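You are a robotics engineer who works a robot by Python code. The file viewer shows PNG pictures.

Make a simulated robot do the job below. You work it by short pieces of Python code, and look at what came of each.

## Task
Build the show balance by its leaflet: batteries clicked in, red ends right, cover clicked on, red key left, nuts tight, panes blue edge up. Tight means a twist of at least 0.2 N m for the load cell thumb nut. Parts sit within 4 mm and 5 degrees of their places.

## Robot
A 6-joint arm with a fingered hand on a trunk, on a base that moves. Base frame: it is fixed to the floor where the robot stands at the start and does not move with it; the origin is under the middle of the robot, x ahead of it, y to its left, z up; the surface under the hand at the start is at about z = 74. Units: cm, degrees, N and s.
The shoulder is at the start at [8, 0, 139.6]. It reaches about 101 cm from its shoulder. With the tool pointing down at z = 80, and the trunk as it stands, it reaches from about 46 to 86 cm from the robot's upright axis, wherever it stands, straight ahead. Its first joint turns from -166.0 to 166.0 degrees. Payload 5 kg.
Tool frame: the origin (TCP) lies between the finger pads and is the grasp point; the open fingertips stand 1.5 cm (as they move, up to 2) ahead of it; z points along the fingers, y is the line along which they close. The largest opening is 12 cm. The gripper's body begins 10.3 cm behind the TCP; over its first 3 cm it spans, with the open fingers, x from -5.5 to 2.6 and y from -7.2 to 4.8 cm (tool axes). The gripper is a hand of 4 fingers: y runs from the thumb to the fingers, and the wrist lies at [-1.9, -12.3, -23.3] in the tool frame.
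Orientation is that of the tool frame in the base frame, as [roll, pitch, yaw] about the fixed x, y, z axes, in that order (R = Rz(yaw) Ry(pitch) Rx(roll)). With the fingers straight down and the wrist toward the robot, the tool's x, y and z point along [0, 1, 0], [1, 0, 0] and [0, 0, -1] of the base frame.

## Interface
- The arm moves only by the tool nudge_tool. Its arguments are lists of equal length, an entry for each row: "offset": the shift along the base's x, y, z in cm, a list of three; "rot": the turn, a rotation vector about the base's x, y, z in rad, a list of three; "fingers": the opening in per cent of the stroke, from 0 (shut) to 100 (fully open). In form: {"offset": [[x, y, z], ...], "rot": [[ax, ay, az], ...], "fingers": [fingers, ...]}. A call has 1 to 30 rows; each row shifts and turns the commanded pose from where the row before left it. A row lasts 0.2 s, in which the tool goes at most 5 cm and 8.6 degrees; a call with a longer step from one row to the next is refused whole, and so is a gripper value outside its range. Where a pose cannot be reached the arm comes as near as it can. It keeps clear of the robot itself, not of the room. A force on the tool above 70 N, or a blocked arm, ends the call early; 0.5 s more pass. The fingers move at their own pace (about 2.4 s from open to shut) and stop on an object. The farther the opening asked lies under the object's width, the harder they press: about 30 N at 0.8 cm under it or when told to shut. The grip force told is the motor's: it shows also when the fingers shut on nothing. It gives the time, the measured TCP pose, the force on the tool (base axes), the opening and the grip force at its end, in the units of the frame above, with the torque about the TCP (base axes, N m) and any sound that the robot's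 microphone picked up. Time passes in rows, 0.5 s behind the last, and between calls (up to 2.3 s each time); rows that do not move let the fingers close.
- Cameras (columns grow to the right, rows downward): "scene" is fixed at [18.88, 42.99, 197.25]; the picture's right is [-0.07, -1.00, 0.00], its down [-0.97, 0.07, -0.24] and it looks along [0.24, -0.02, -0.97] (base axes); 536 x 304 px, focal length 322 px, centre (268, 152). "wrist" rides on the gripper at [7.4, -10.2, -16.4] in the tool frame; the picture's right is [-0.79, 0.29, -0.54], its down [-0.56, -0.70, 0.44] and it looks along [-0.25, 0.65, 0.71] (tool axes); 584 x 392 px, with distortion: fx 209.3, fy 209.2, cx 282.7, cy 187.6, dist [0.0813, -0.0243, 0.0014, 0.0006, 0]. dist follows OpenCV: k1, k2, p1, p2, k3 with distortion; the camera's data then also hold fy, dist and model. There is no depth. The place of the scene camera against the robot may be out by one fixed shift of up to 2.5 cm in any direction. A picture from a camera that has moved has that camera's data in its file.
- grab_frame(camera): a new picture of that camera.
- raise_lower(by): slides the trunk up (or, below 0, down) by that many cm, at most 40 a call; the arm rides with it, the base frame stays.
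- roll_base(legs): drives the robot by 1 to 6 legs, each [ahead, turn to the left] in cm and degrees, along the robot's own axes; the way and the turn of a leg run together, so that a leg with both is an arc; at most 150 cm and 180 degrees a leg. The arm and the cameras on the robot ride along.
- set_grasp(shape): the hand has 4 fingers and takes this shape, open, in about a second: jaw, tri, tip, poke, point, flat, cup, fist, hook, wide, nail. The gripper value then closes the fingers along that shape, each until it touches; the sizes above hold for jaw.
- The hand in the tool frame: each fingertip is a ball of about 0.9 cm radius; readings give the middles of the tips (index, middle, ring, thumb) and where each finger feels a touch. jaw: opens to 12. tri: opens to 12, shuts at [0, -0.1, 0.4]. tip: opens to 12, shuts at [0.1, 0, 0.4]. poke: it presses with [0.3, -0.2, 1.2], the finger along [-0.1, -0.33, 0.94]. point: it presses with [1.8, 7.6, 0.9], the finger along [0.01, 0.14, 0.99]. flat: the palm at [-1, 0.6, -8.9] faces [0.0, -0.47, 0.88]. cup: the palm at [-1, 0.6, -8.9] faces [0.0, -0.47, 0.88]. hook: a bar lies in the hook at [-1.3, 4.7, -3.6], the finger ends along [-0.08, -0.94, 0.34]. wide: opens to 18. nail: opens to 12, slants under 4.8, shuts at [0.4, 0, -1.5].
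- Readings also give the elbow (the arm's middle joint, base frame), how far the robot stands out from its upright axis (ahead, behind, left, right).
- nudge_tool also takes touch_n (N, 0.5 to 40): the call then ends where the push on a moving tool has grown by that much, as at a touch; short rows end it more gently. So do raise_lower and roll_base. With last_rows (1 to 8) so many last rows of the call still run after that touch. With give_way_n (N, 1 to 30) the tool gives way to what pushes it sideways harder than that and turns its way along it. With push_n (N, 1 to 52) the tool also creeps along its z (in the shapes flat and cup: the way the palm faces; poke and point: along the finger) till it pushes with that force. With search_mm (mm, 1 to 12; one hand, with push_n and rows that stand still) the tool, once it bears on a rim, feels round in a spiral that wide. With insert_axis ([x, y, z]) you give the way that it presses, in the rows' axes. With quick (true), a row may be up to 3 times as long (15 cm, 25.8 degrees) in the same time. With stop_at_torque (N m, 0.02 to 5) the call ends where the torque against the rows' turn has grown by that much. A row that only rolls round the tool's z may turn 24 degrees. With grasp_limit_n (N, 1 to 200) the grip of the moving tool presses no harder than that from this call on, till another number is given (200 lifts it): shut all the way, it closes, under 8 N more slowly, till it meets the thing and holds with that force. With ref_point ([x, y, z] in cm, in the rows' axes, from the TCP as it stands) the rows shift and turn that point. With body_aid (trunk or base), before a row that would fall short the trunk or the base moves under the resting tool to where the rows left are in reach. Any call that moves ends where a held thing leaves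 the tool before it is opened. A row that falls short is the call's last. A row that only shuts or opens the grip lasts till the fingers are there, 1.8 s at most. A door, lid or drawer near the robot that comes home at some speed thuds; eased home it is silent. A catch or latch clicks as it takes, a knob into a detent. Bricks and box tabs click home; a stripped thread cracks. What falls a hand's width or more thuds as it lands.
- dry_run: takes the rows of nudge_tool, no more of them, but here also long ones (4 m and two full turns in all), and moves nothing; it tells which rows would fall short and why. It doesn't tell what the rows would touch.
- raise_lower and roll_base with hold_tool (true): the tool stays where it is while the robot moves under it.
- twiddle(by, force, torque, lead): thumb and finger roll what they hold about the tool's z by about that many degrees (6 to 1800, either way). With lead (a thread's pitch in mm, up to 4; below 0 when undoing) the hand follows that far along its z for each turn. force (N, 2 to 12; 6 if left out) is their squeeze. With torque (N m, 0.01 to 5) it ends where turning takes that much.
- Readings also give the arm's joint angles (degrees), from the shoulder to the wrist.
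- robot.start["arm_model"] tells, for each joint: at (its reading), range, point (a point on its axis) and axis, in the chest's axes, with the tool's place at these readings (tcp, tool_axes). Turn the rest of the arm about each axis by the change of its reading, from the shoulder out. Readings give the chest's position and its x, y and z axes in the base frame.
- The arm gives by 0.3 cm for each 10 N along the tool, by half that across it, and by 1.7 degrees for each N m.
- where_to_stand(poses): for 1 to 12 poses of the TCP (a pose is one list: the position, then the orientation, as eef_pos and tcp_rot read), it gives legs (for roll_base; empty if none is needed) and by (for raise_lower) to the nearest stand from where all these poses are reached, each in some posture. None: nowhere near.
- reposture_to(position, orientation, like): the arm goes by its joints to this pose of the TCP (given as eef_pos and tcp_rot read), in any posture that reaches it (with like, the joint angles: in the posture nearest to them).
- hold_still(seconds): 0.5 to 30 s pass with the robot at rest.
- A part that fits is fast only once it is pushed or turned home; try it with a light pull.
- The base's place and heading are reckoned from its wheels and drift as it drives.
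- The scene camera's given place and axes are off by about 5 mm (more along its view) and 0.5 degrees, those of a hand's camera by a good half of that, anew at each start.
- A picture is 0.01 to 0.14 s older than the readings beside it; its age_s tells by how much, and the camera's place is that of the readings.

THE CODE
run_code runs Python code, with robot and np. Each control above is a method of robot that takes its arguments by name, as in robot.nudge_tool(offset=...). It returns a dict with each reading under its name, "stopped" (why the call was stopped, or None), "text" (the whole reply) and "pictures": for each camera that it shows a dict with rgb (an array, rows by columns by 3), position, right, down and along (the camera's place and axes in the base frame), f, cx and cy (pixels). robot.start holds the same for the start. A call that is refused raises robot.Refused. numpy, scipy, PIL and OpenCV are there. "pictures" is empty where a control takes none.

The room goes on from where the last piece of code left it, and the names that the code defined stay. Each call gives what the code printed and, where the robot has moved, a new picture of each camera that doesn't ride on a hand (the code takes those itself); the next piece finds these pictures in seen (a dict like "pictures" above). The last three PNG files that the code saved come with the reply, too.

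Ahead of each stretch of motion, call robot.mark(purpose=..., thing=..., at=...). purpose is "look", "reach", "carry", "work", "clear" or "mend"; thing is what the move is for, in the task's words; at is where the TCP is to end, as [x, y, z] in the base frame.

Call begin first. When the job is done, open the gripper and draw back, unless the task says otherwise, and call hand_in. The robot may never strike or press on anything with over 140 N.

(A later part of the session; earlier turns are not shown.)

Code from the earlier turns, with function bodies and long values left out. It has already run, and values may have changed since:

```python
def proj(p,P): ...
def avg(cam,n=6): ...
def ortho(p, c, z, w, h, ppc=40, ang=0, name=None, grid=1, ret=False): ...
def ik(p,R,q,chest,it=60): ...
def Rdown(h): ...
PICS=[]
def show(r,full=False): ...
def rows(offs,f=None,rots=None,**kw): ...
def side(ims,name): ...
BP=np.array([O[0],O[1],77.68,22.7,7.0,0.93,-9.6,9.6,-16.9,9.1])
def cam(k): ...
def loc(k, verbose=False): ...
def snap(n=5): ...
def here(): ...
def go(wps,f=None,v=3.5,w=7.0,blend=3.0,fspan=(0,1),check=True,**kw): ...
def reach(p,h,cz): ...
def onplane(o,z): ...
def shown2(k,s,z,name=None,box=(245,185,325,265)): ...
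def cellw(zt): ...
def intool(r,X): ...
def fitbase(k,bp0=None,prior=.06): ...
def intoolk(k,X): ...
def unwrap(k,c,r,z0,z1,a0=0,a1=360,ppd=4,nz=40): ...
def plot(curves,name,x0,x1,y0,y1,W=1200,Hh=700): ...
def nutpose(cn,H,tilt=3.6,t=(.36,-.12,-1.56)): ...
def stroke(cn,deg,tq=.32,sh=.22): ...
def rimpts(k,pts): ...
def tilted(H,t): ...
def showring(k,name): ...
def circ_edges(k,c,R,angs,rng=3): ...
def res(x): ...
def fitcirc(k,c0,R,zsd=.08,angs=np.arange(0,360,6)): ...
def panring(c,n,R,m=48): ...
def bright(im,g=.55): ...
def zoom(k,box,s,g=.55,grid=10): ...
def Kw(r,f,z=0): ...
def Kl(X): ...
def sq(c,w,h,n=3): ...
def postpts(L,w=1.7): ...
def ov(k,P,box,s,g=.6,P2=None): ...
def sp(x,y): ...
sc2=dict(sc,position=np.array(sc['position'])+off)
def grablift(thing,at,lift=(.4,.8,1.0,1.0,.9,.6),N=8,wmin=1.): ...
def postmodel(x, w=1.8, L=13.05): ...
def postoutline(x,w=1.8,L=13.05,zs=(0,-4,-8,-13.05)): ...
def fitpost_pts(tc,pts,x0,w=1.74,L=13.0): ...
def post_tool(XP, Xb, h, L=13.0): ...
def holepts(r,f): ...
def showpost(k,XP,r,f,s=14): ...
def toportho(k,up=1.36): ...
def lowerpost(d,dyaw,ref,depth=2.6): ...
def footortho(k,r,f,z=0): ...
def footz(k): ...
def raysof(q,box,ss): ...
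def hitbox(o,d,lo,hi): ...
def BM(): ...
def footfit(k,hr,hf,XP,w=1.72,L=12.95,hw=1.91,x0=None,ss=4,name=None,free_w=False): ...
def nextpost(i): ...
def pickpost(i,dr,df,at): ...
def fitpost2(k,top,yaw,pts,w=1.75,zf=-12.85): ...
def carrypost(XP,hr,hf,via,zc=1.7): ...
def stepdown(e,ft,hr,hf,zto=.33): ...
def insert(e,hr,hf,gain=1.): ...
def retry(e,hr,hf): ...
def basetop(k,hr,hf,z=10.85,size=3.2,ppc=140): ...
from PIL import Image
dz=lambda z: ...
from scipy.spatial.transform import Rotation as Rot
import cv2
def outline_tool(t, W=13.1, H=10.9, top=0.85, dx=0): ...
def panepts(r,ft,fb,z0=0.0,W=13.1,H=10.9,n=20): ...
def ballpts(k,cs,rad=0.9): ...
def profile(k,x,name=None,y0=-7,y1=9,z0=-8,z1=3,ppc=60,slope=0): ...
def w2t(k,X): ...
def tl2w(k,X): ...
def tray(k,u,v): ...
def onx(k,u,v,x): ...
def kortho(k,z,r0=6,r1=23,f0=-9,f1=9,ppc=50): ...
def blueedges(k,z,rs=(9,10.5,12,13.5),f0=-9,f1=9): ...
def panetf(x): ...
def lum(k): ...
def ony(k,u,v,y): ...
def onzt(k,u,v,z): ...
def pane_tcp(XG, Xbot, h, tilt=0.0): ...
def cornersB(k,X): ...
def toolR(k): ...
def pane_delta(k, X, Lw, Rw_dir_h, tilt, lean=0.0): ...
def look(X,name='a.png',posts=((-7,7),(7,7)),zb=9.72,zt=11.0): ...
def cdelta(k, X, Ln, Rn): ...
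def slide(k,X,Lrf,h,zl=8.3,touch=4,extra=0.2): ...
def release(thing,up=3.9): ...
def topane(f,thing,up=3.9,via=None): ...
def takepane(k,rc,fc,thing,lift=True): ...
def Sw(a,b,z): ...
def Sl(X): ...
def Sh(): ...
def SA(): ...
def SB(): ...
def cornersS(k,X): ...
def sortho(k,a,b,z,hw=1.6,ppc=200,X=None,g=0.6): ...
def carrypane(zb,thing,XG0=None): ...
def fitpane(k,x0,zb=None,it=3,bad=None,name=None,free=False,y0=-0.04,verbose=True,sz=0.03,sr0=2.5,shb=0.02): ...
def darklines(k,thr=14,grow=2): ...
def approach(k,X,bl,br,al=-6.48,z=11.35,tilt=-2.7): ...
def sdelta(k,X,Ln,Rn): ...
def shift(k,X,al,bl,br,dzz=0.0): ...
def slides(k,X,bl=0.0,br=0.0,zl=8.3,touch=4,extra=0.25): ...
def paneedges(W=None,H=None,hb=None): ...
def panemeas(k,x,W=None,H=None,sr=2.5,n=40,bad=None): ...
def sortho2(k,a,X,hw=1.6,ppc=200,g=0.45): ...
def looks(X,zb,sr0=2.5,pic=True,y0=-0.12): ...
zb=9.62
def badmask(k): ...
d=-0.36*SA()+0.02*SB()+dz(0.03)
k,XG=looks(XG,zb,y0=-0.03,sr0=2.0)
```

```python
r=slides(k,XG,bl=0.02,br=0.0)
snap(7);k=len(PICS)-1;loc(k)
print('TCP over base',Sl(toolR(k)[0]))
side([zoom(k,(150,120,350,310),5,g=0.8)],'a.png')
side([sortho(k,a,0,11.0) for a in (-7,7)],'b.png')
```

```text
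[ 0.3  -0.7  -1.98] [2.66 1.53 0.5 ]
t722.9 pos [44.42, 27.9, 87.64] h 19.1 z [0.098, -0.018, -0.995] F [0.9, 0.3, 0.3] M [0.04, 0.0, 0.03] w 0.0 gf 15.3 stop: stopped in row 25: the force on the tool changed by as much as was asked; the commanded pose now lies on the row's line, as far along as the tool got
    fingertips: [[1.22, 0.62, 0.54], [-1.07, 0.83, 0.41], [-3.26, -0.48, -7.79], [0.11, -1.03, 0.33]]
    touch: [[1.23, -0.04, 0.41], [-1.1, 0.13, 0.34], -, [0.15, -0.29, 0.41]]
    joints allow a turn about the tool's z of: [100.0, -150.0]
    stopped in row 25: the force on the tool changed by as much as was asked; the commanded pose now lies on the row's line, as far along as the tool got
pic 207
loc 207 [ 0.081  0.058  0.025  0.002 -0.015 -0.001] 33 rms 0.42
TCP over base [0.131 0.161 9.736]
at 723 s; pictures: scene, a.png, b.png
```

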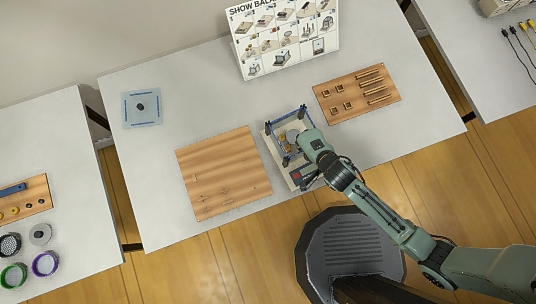

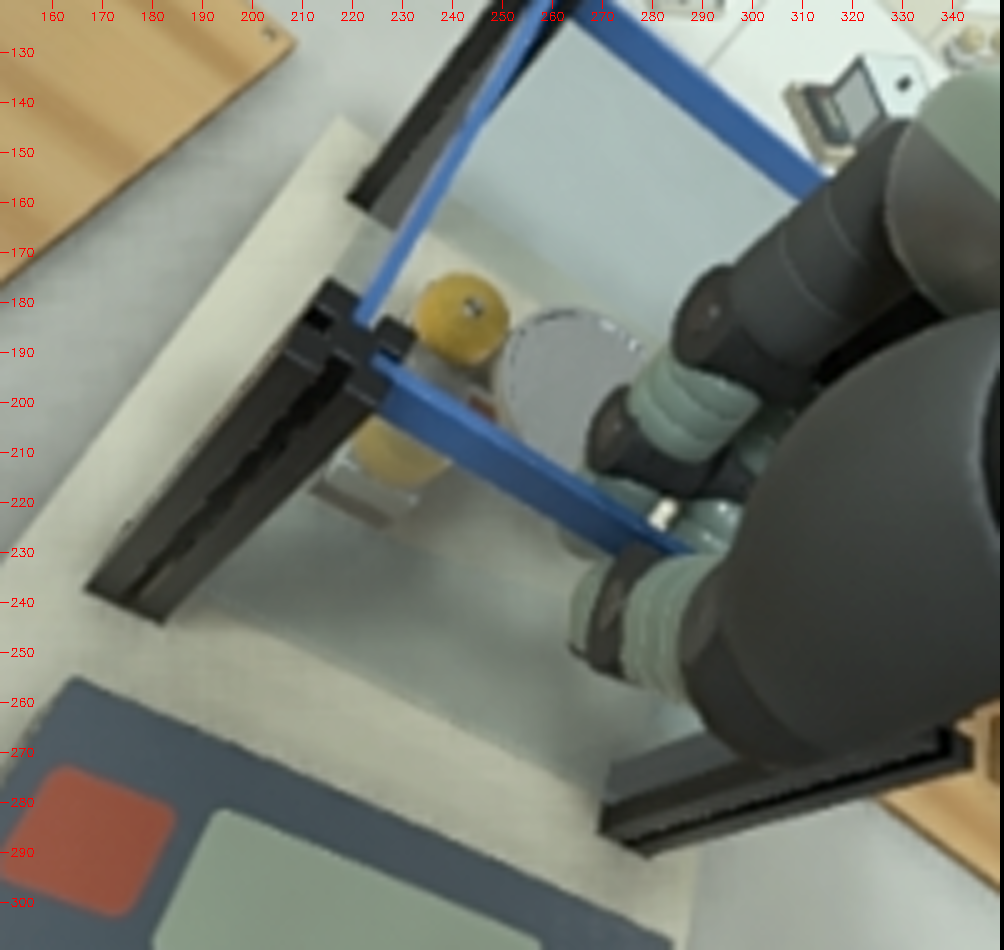

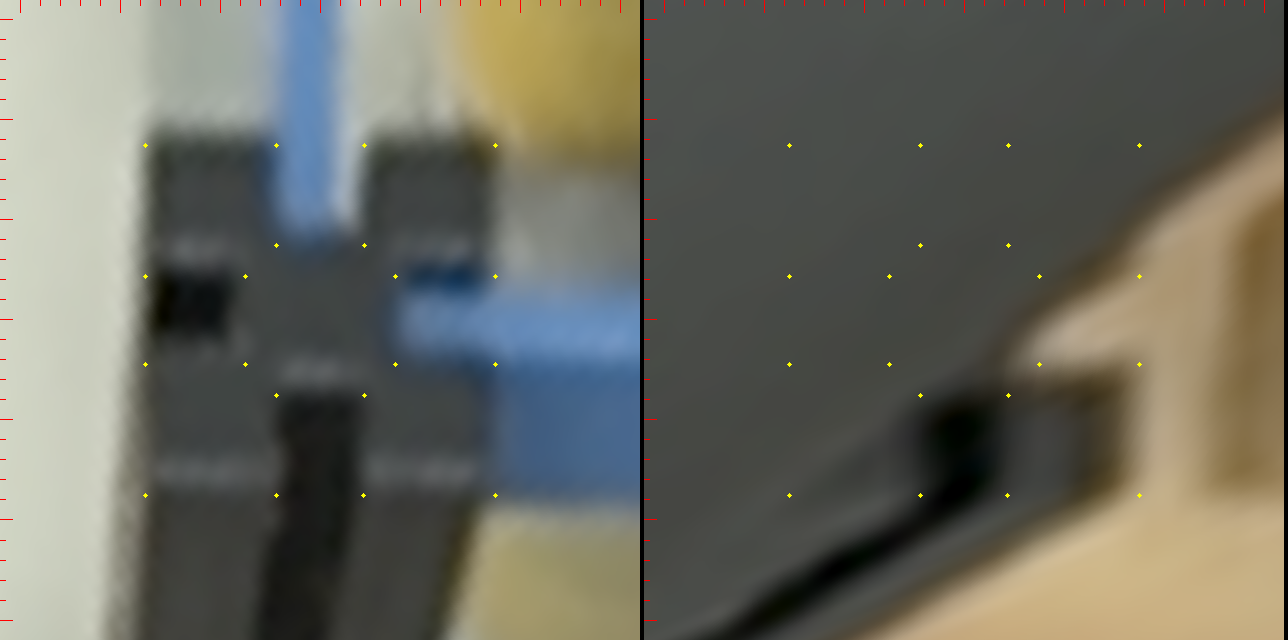

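```python
release('fourth pane')
r=rows([dz(0.4),dz(0.9),dz(1.5),dz(1.5),dz(1.2),dz(0.6)],15)
snap(7);k=len(PICS)-1;loc(k)
side([zoom(k,(130,110,370,330),5,g=0.8)],'a.png')
S=avg('scene',8)
S2=dict(S);S2['position']=sc2['position']
print(S['position'],sc2['position'])
side([ortho(S2,np.array([70,88.]),74.5,30,30,ppc=25,ret=True),ortho(cam(172),np.array([70,88.]),74.5,30,30,ppc=25,ret=True)],'b.png')
side([zoom(172,(0,0,170,85),8,g=0.8)],'c.png')
```

```text
t724.4 pos [44.43, 27.91, 87.6] h 19.2 z [0.097, -0.02, -0.995] F [0.0, -0.4, -0.2] M [0.03, -0.03, 0.02] w 1.73 gf 0.1 stop: None
    mean force: [-0.19, -0.12, 0.41]
    fingertips: [[1.03, 1.7, 0.5], [-1.04, 1.78, 0.5], [-3.26, -0.84, -6.65], [0.03, -1.9, 0.33]]
    joints allow a turn about the tool's z of: [100.0, -150.0]
t725.9 pos [44.37, 28.07, 93.71] h 19.2 z [0.097, -0.02, -0.995] F [-0.2, -0.3, 0.2] M [0.0, -0.02, -0.04] w 1.74 gf 0.0 stop: None
    fingertips: [[1.03, 1.7, 0.5], [-1.04, 1.78, 0.5], [-3.26, -0.84, -6.65], [0.03, -1.9, 0.33]]
    joints allow a turn about the tool's z of: [80.0, -120.0]
pic 208
loc 208 [ 0.046 -0.021  0.013 -0.019 -0.021 -0.049] 43 rms 0.42
[ 18.88  42.99 197.25] [ 16.931  42.808 197.25 ]
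at 726 s; pictures: scene, a.png, b.png, c.png
```

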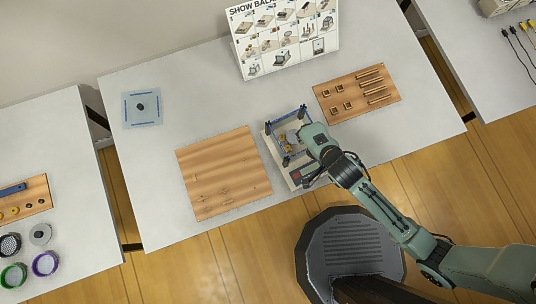

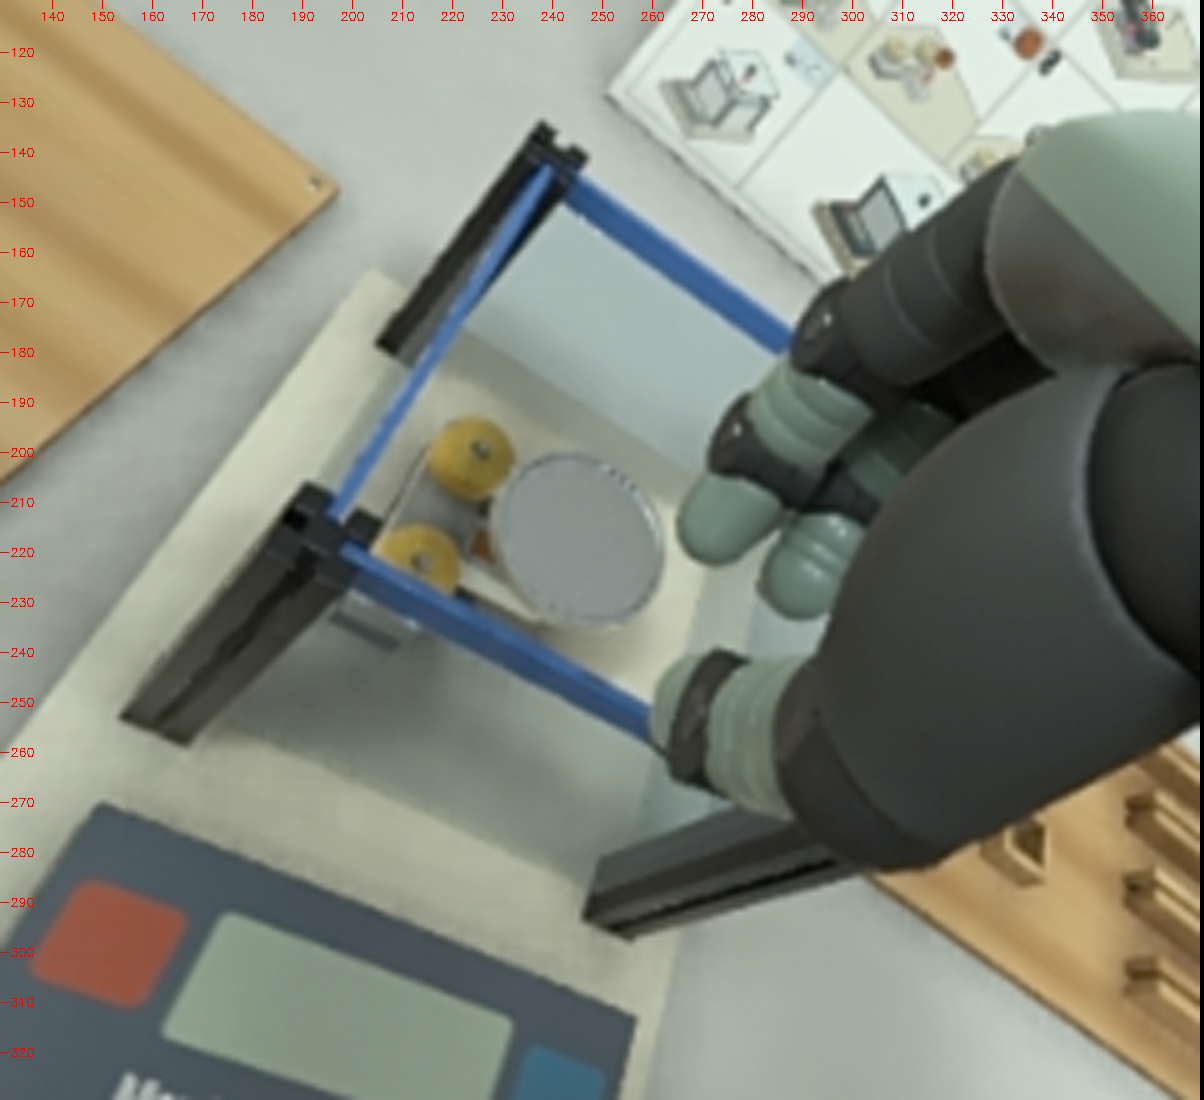

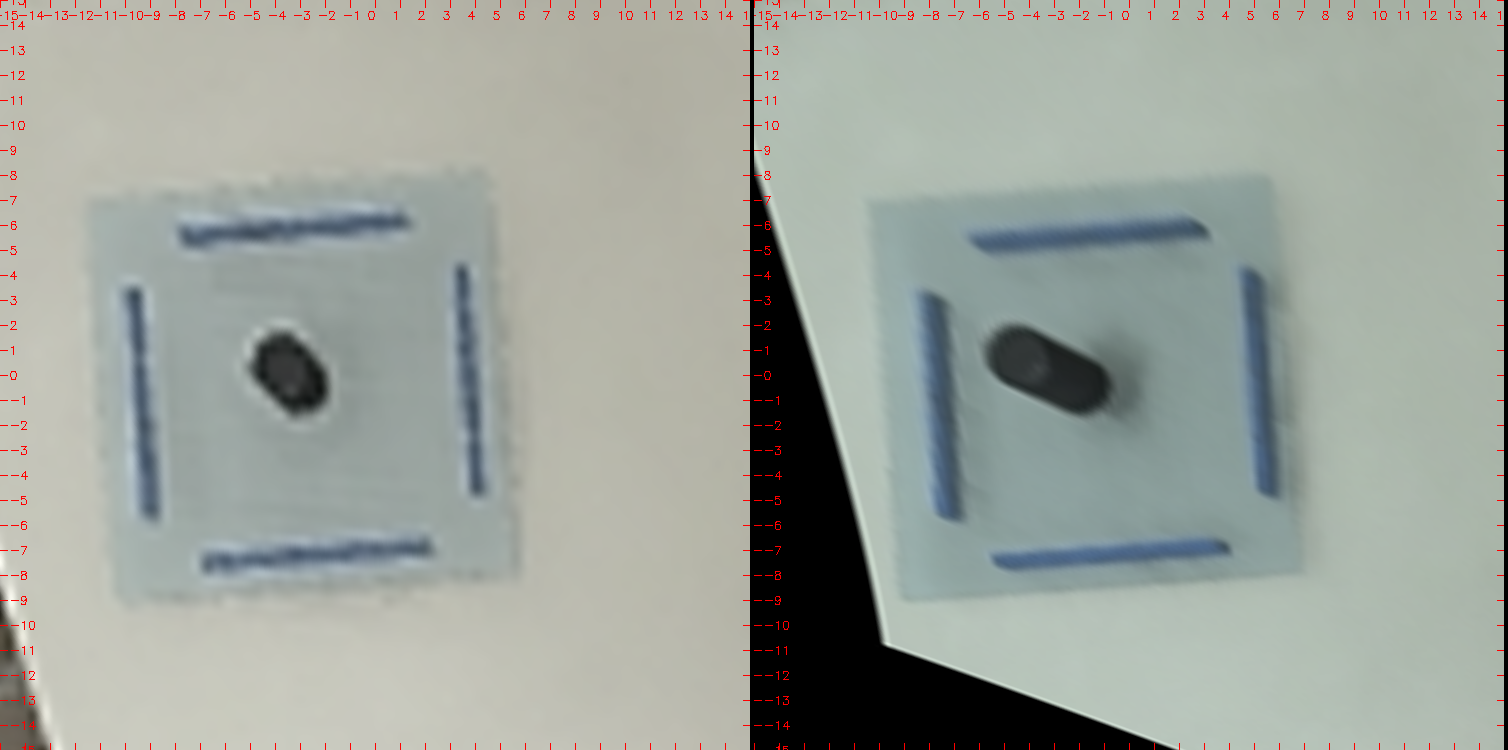

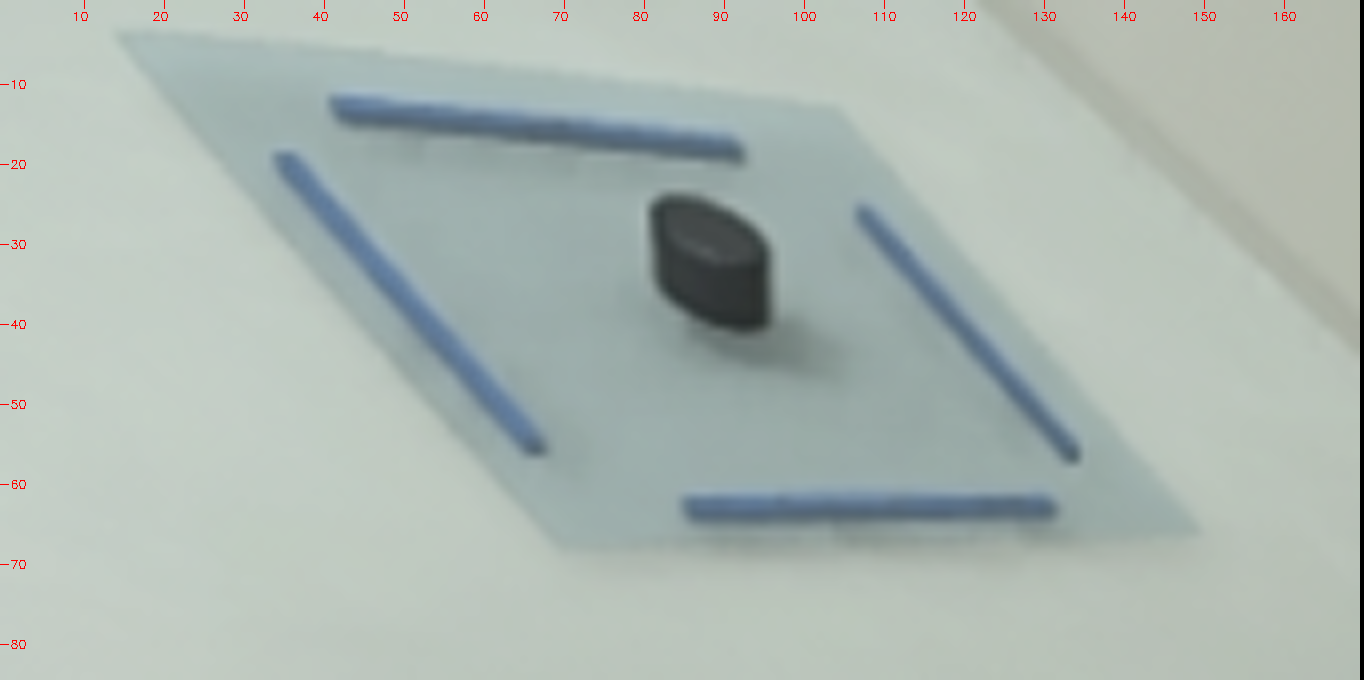

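```python
for uv in [(147,254),(467,130),(300,195),(97,76)]:
    print('table',onplane((S2,*uv),74).round(1))
for uv in [(133,247),(122,247),(470,115)]:
    print('foot?',onplane((S2,*uv),0).round(1))
print('base disc',[onplane((S2,*uv),z).round(1) for uv in [(296,260),(350,206),(406,262)] for z in (25,)])
def rpy(Rm): return Rot.from_matrix(Rm).as_euler('xyz',degrees=True).round(1).tolist()
for hp,hq in [(4.5,23),(44.5,-27),(24.5,43),(-5,13.5)]:
    poses=[[69.5,89.5,76.5]+rpy(Rdown(hp)),[69.5,89.5,92]+rpy(Rdown(hp)),[50.8,30.8,94]+rpy(Rdown(hq)),[50.8,30.8,90.5]+rpy(Rdown(hq))]
    try:
        w=robot.where_to_stand(poses=poses); print(hp,hq,w['text'] if isinstance(w,dict) else w)
    except Exception as e: print(e)
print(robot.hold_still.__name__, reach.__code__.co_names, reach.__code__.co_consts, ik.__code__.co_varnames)
Image.fromarray(S['rgb']).resize((1608,912),Image.BICUBIC).save('s.png')
```

```text
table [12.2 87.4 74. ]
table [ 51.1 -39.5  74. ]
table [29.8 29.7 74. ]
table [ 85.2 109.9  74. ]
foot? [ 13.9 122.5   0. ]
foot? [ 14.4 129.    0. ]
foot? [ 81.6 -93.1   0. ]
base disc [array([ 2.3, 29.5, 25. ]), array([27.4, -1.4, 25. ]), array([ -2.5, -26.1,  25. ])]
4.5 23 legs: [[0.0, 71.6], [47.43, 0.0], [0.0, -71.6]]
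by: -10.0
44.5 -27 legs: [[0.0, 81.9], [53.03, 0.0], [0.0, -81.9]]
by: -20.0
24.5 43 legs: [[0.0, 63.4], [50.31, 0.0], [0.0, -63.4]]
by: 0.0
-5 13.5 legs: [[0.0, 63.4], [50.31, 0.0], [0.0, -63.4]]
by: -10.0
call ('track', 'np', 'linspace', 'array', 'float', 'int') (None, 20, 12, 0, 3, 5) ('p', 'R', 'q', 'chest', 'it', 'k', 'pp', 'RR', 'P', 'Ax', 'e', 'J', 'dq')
at 726 s; pictures: scene, s.png
```

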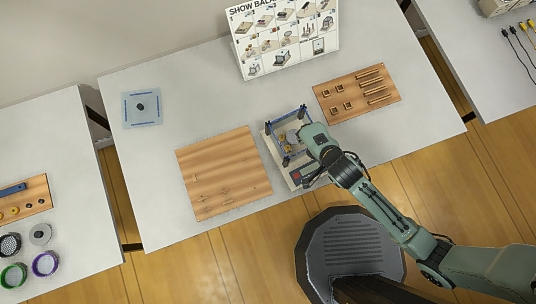

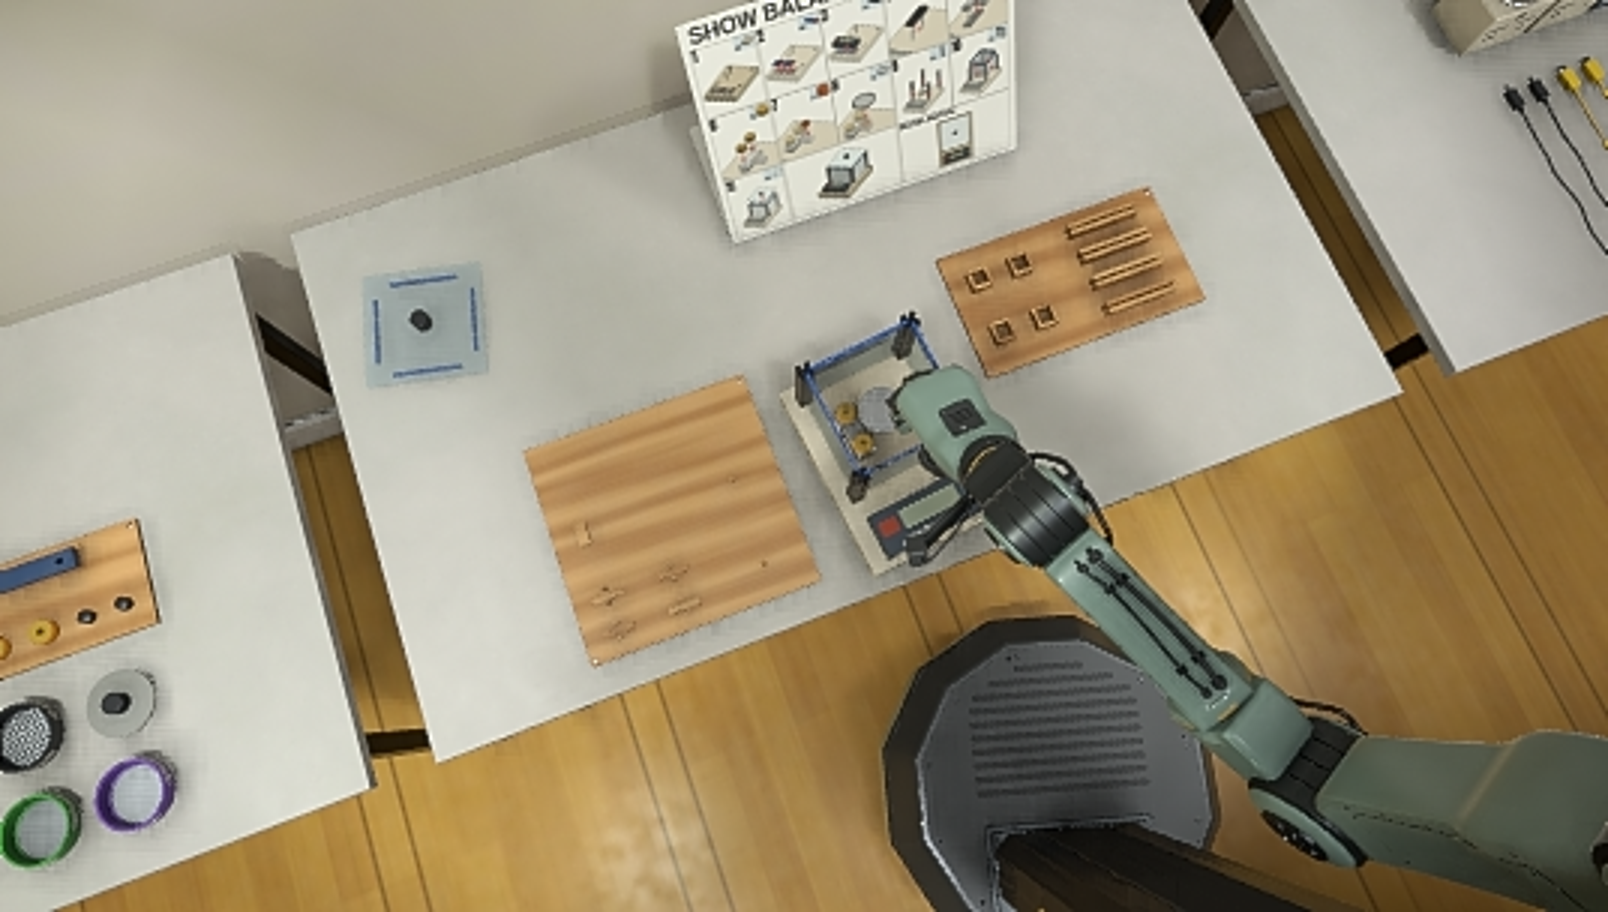

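```python
am=robot.start['arm_model']; print(np.round(am['point'],1),np.round(am['axis'],2),am['range'])
def reach_from(Sxy,p,h,cz):
    d=np.array(p[:2])-Sxy; rho=np.linalg.norm(d); az=np.degrees(np.arctan2(d[1],d[0]))
    return round(rho,1),round(az),reach(np.array([8+rho,0,p[2]]),h-az,cz)
Sh_=np.array([4.7,53.8])
for cz in (150,142,138):
    print(cz,'pick',reach_from(Sh_,(69.5,89.5,76.5),36,cz),'hover',reach_from(Sh_,(69.5,89.5,92),36,cz),'place',reach_from(Sh_,(50.8,30.8,95),-35.5,cz),reach_from(Sh_,(50.8,30.8,90.5),-35.5,cz))
for Sxy in [(8,0),(0.7,8),(2,25),(4,45),(4.7,53.8)]:
    print(Sxy,reach_from(np.array(Sxy),(53,47,95),28,150))
```

```text
[[  8.   -0.   10.5]
 [  8.   -0.    0. ]
 [ 10.    3.3 -11.6]
 [ 16.6  14.3 -37.3]
 [ 22.1  23.5 -33.2]
 [ 31.1  38.5 -18. ]
 [ 35.3  38.5 -23.6]] [[ 0.    0.   -1.  ]
 [ 0.86 -0.51  0.  ]
 [ 0.    0.    0.  ]
 [ 0.86 -0.51  0.  ]
 [ 0.39  0.65  0.65]
 [ 0.54 -0.74  0.41]
 [ 0.6   0.   -0.8 ]] [[-164.0, 164.0], [-66.0, 124.0], [0.0, 0.0], [2.0, 147.0], [-164.0, 164.0], [-115.0, 115.0], [-172.0, 172.0]]
150 pick (np.float64(74.0), 29, (5, -17, 5.33, True)) hover (np.float64(74.0), 29, (49, -51, 0.01, True)) place (np.float64(51.5), -27, (108, -75, 0.0, True)) (np.float64(51.5), -27, (102, -67, 0.0, True))
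142 pick (np.float64(74.0), 29, (11, -26, 0.0, True)) hover (np.float64(74.0), 29, (64, -65, 0.01, True)) place (np.float64(51.5), -27, (118, -88, 0.0, True)) (np.float64(51.5), -27, (113, -81, 0.0, True))
138 pick (np.float64(74.0), 29, (40, -44, 0.01, True)) hover (np.float64(74.0), 29, (69, -71, 0.01, True)) place (np.float64(51.5), -27, (121, -95, 0.0, True)) (np.float64(51.5), -27, (117, -87, 0.0, True))
(8, 0) (np.float64(65.1), 46, (82, -69, 0.0, True))
(0.7, 8) (np.float64(65.2), 37, (82, -68, 0.0, True))
(2, 25) (np.float64(55.5), 23, (101, -73, 0.01, True))
(4, 45) (np.float64(49.0), 2, (108, -80, 0.0, True))
(4.7, 53.8) (np.float64(48.8), -8, (105, -85, 0.01, True))
at 726 s; pictures: none, as the robot has not moved
```

```python
robot.mark(purpose='reach',thing='lid',at=[69.5,89.5,76.5])
r=go([(np.array([53,47,95.5]),Rdown(28))],f=37,v=3.3)
snap(5);k_a=len(PICS)-1
r=robot.roll_base(legs=[[0,85],[46,0]],hold_tool=True); show(r); print(r['text'])
```

```text
Traceback (most recent call last):
  File "code268", line 2, in <module>
    r=go([(np.array([53,47,95.5]),Rdown(28))],f=37,v=3.3)
  File "code46", line 3, in go
    p0,R0=here(); pl=plan(wps,f,v,w,blend,p0,R0,fspan=fspan)
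          ~~~~^^
  File "code21", line 4, in here
    if np.allclose(p['tp0'],S['r']['eef_pos']): return p['tp']+DP.get(len(PICS)-1,np.zeros(6))[:3],p['tR']
                            ~^^^^^
KeyError: 'r'
at 726 s; pictures: none, as the robot has not moved
```

```python
import dis,types
def gl(f):
    out=set()
    def walk(c):
        for i in dis.get_instructions(c):
            if i.opname=='LOAD_GLOBAL': out.add(i.argval)
        for k_ in c.co_consts:
            if isinstance(k_,types.CodeType): walk(k_)
    walk(f.__code__); return {n for n in out if n in globals() and not callable(globals()[n]) and not isinstance(globals()[n],types.ModuleType)}
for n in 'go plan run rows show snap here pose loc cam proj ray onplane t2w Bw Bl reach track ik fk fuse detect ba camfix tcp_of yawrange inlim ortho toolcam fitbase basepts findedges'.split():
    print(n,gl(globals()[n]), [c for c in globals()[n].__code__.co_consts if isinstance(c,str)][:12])
SC=S
S={'r':r}
print(r['eef_pos'],here())
```

```text
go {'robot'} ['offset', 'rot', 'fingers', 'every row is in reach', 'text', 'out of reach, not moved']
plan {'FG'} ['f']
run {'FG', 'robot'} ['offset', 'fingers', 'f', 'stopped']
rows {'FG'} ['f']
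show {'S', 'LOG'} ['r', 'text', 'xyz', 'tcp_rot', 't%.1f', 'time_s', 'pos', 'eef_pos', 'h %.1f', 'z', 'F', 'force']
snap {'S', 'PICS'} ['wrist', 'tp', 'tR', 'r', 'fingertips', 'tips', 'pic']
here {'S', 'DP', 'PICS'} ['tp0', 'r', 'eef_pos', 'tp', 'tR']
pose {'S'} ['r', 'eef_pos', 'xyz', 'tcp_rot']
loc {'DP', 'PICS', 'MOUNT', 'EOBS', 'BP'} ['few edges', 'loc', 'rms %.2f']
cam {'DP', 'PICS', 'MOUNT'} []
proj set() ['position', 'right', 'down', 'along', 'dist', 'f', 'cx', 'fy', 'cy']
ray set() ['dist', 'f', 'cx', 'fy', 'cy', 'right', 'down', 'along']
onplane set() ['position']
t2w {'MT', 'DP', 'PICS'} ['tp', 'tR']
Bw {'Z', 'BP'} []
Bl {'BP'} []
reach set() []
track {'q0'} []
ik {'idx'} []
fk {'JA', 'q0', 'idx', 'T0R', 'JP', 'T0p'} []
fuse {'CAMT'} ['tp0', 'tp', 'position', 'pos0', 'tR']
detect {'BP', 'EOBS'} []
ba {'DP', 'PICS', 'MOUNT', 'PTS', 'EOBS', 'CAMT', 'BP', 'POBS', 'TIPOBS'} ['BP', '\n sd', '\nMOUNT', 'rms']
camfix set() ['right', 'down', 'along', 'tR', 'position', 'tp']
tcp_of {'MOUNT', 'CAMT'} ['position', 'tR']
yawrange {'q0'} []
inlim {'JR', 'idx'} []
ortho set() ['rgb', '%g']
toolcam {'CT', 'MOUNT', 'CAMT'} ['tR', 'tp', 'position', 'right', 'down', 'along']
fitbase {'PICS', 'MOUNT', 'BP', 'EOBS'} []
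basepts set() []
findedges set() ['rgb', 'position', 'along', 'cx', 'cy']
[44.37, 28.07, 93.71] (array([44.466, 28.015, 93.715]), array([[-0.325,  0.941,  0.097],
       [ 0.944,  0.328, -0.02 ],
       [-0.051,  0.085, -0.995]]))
at 726 s; pictures: none, as the robot has not moved
```

```python
robot.mark(purpose='reach',thing='lid',at=[69.5,89.5,76.5])
r=go([(np.array([53,47,95.5]),Rdown(28))],f=37,v=3.3)
snap(5);k_a=len(PICS)-1
r=robot.roll_base(legs=[[0,85],[46,0]],hold_tool=True); show(r); print(r['text'])
snap(5);k_b=len(PICS)-1
side([PICS[k_a]['rgb'],PICS[k_b]['rgb']],'a.png')
```

```text
t728.1 pos [52.93, 46.98, 95.62] h 28.1 z [-0.0, 0.004, -1.0] F [1.1, 0.5, 0.6] M [-0.05, -0.01, 0.04] w 4.28 gf 0.1 stop: None
    fingertips: [[1.08, 3.11, 0.49], [-1.09, 3.12, 0.51], [-3.26, -0.84, -6.65], [-0.03, -3.16, 0.26]]
    joints allow a turn about the tool's z of: [90.0, -100.0]
pic 209
t749.8 pos [52.7, 48.7, 95.55] h 29.3 z [0.001, 0.009, -1.0] F [-1.0, 0.3, -0.7] M [0.01, -0.01, 0.02] w 4.28 gf 0.0 stop: None
    fingertips: [[1.08, 3.11, 0.49], [-1.09, 3.12, 0.51], [-3.26, -0.84, -6.65], [-0.03, -3.16, 0.26]]
time_s: 749.8
eef_pos: [52.7, 48.7, 95.55]
tcp_rot: [179.7, -0.4, 119.3]
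force: [-1.0, 0.3, -0.7]
moment: [0.01, -0.01, 0.02]
grip_width: 4.28
grasp_force: 0.0
shape: tri
fingertips: [[1.08, 3.11, 0.49], [-1.09, 3.12, 0.51], [-3.26, -0.84, -6.65], [-0.03, -3.16, 0.26]]
joint angles: [105.7, 5.6, 0.0, 105.7, 27.4, -85.5, -44.5]
elbow: [11.55, 51.75, 110.09]
trunk travel left (down, up): [-78.1, 5.9]
robot x, y, heading: [3.68, 46.16, 86.3]
stands out: [29.6, 29.6, 33.8, 56.2]
chest position: [3.74, 46.5, 150.29]
chest axes: [[0.0663, 0.9978, -0.0003], [-0.9978, 0.0663, 0.0002], [0.0002, 0.0003, 1.0]]
pic 210
at 750 s; pictures: scene, a.png
```

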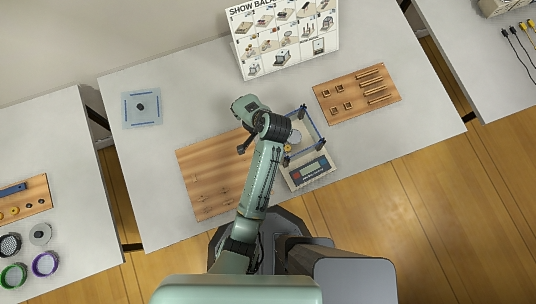

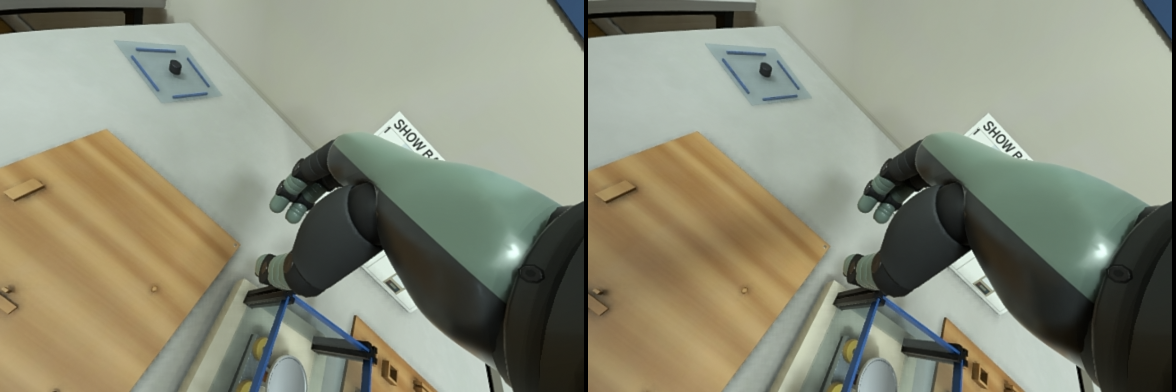

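```python
def gridortho(k,c,z,hw,ppc=12):
    s=np.arange(-hw,hw,1/ppc); A,B=np.meshgrid(s,s)
    P=np.stack([c[0]-B,c[1]-A,np.full_like(A,z)],-1).reshape(-1,3)
    uv=proj(cam(k),P).reshape(len(s),len(s),2).astype(np.float32)
    return cv2.remap(PICS[k]['rgb'],uv[...,0],uv[...,1],cv2.INTER_CUBIC)
def shiftat(c,z,hw,ppc=12):
    a=gridortho(k_a,c,z,hw,ppc).astype(np.float32); b=gridortho(k_b,c,z,hw+3.5,ppc).astype(np.float32)
    m=cv2.matchTemplate(b,a,cv2.TM_CCOEFF_NORMED); _,mx,_,l=cv2.minMaxLoc(m)
    o=3.5*ppc
    return np.array([-(l[1]-o)/ppc,-(l[0]-o)/ppc]),mx
pa=[]
for nm,uv,z,hw in [('corner',(236,245),74.82,1.5),('pin',(154,289),75.2,1.5),('corner2',(107,131),74.82,2.5),('block',(25,190),75.3,3),('lid',(168,73),74.5,9)]:
    c_=onplane((cam(k_a),*uv),z); d_,mx=shiftat(c_[:2],z,hw); print(nm,c_.round(1),d_.round(2),round(mx,2)); pa.append((c_[:2],c_[:2]+d_))
A_=np.array([p_[0] for p_ in pa]);B_=np.array([p_[1] for p_ in pa])
ca,cb=A_.mean(0),B_.mean(0); H_=(A_-ca).T@(B_-cb); th=np.arctan2(H_[0,1]-H_[1,0],H_[0,0]+H_[1,1])
R2=np.array([[np.cos(th),-np.sin(th)],[np.sin(th),np.cos(th)]]); t2=cb-R2@ca
print(np.degrees(th),t2,np.abs(A_@R2.T+t2-B_).max(), 'balance now',R2@BP[:2]+t2)
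side([ortho(cam(k_a),np.array([69.5,89.5]),74.5,24,24,ppc=30,ret=True),ortho(cam(k_b),np.array([69.5,89.5]),74.5,24,24,ppc=30,ret=True)],'b.png')
```

```text
corner [58.6 48.1 74.8] [-0.25  1.42] 0.96
pin [45.3 49.7 75.2] [-0.25  1.25] 0.96
corner2 [50.8 75.8 74.8] [-0.75  1.25] 1.0
block [39.6 68.6 75.3] [-0.92  1.  ] 0.97
lid [67.7 89.  74.5] [-1.08  1.58] 0.99
1.1625250618690086 [0.705 0.251] 0.22089697922037743 balance now [50.87  32.083]
at 750 s; pictures: b.png
```

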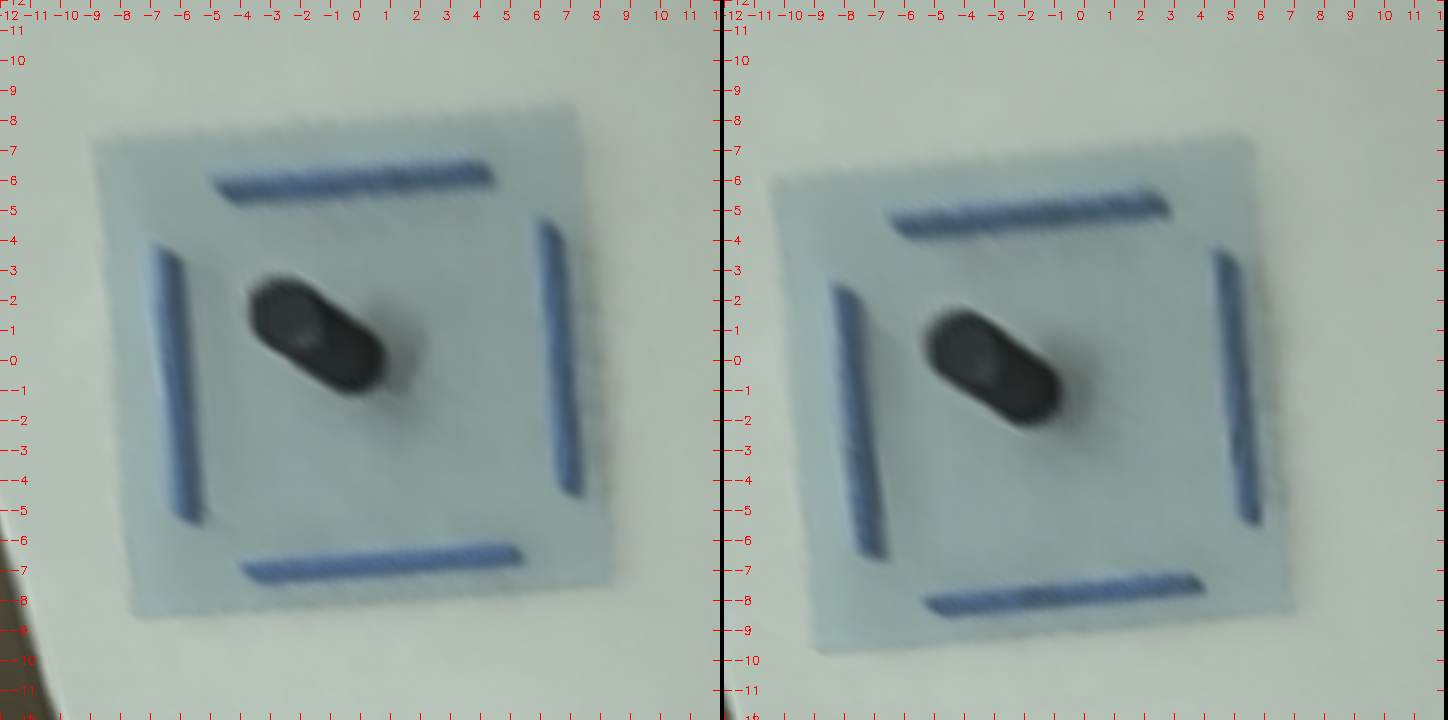

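```python
BP_old=np.array(BP).copy()
BP[:2]=R2@BP_old[:2]+t2; BP[3]=BP_old[3]+np.degrees(th)
print(BP)
robot.mark(purpose='reach',thing='lid',at=[68.3,91.0,76.5])
r=go([(np.array([68.3,91.0,95.0]),Rdown(37))],f=37,v=3.5)
snap(7);k1=len(PICS)-1
r=robot.raise_lower(by=-14);show(r)
snap(7);k=len(PICS)-1
side([ortho(cam(j),np.array([68.3,91.0]),74.8,22,22,ppc=36,ret=True) for j in (k1,k)],'b.png')
Image.fromarray(PICS[k]['rgb']).resize((1168,784),Image.BICUBIC).save('w.png')
```

```text
[ 50.87   32.083  77.963  24.165   6.998   0.937  -9.506   9.479 -16.964
   9.052]
t753.4 pos [68.24, 90.98, 95.13] h 36.8 z [-0.003, -0.005, -1.0] F [0.8, 0.4, 0.5] M [0.0, 0.02, 0.03] w 4.28 gf 0.1 stop: None
    fingertips: [[1.08, 3.11, 0.49], [-1.09, 3.12, 0.51], [-3.26, -0.84, -6.65], [-0.03, -3.16, 0.26]]
    joints allow a turn about the tool's z of: [70.0, -40.0]
pic 211
t755.5 pos [68.17, 90.98, 81.19] h 36.8 z [-0.0, -0.002, -1.0] F [0.3, -0.9, -0.1] M [0.01, -0.03, 0.0] w 4.28 gf 0.0 stop: None
    fingertips: [[1.08, 3.11, 0.49], [-1.09, 3.12, 0.51], [-3.26, -0.84, -6.65], [-0.03, -3.16, 0.26]]
pic 212
at 756 s; pictures: scene, b.png, w.png
```

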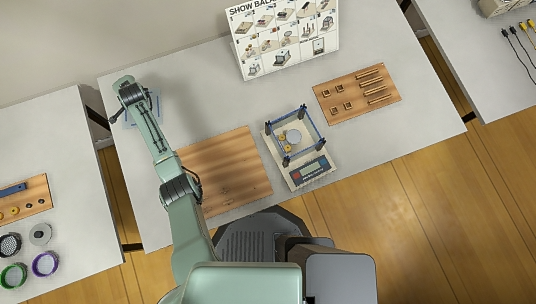

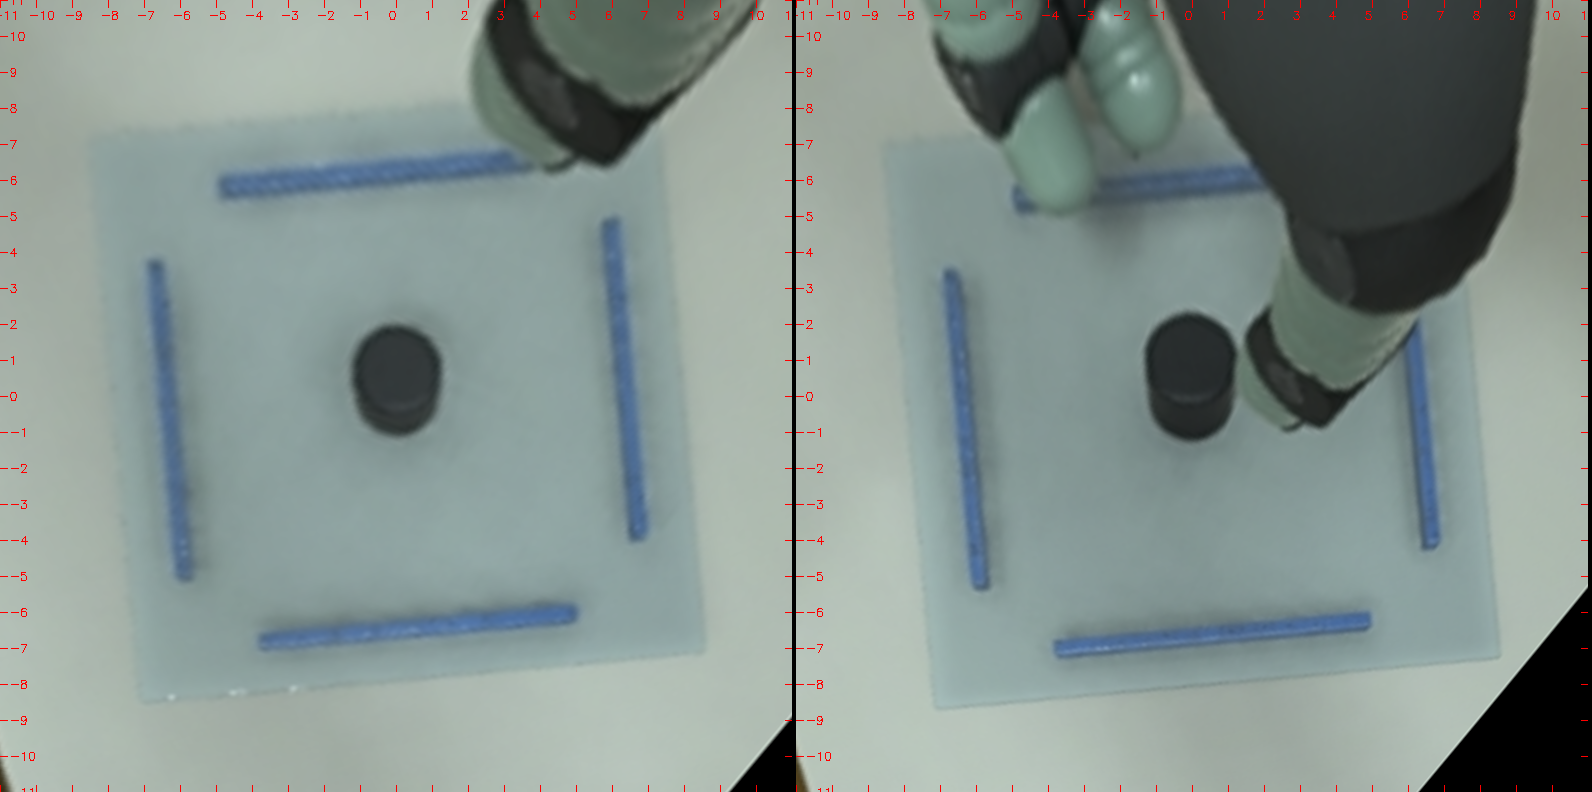

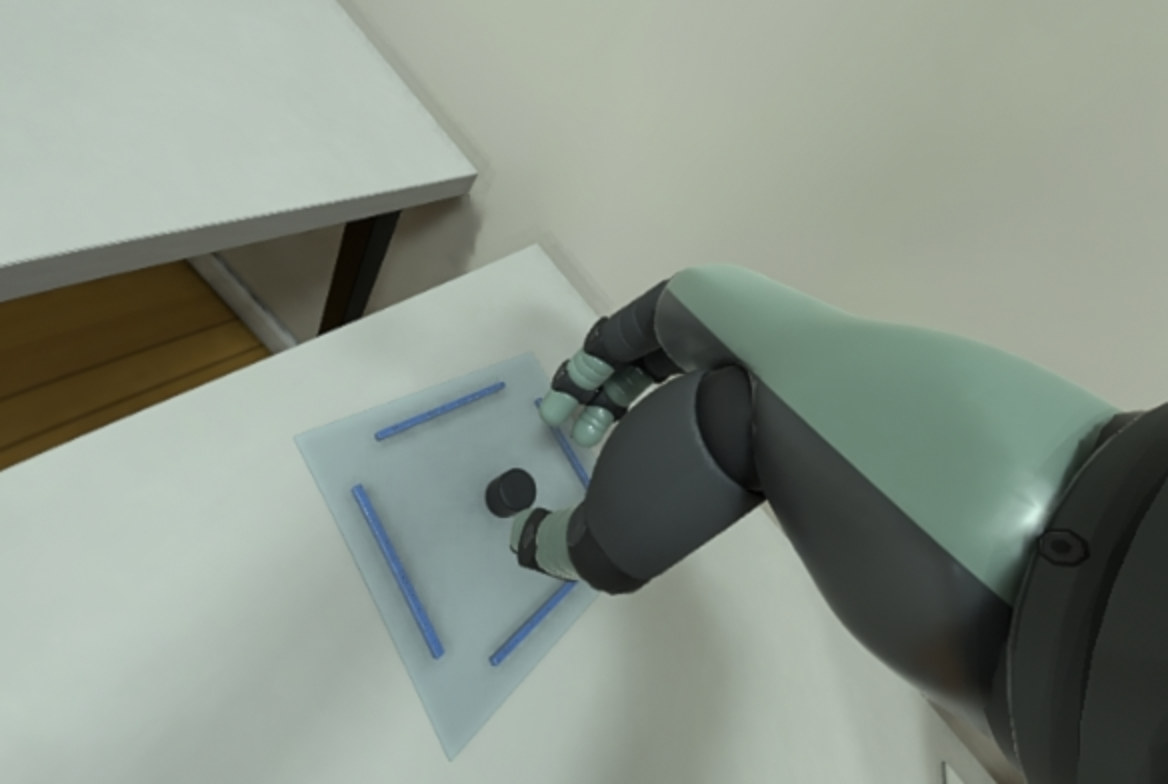

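```python
print(PICS[k]['tp'])
tg=np.array([68.2,91.0,76.45])-0.07*Rdown(37)[:,1]
d=tg-PICS[k]['tp']; print(d)
offs=[np.r_[d[:2]/2,-0.6],np.r_[d[:2]/2,-1.0]]+[dz((d[2]+1.6+0.7)/3)]*3+[dz(-0.4),dz(-0.3)]
r=rows(offs,37,touch_n=3)
snap(7);k2=len(PICS)-1
side([zoom(k2,(170,150,350,310),6,g=0.8)],'a.png')
print(PICS[k2]['tp'])
```

```text
[68.171 91.05  81.163]
[-0.027 -0.092 -4.713]
t757.9 pos [68.24, 90.81, 76.49] h 36.9 z [-0.002, -0.003, -1.0] F [0.4, 0.1, 1.6] M [0.0, 0.02, -0.01] w 4.28 gf 0.0 stop: None
    fingertips: [[1.08, 3.11, 0.49], [-1.09, 3.12, 0.51], [-3.26, -0.84, -6.65], [-0.03, -3.16, 0.26]]
    touch: [[1.71, 3.21, 1.5], -, -, -]
    joints allow a turn about the tool's z of: [60.0, -30.0]
pic 213
[68.195 90.878 76.519]
at 758 s; pictures: scene, a.png
```

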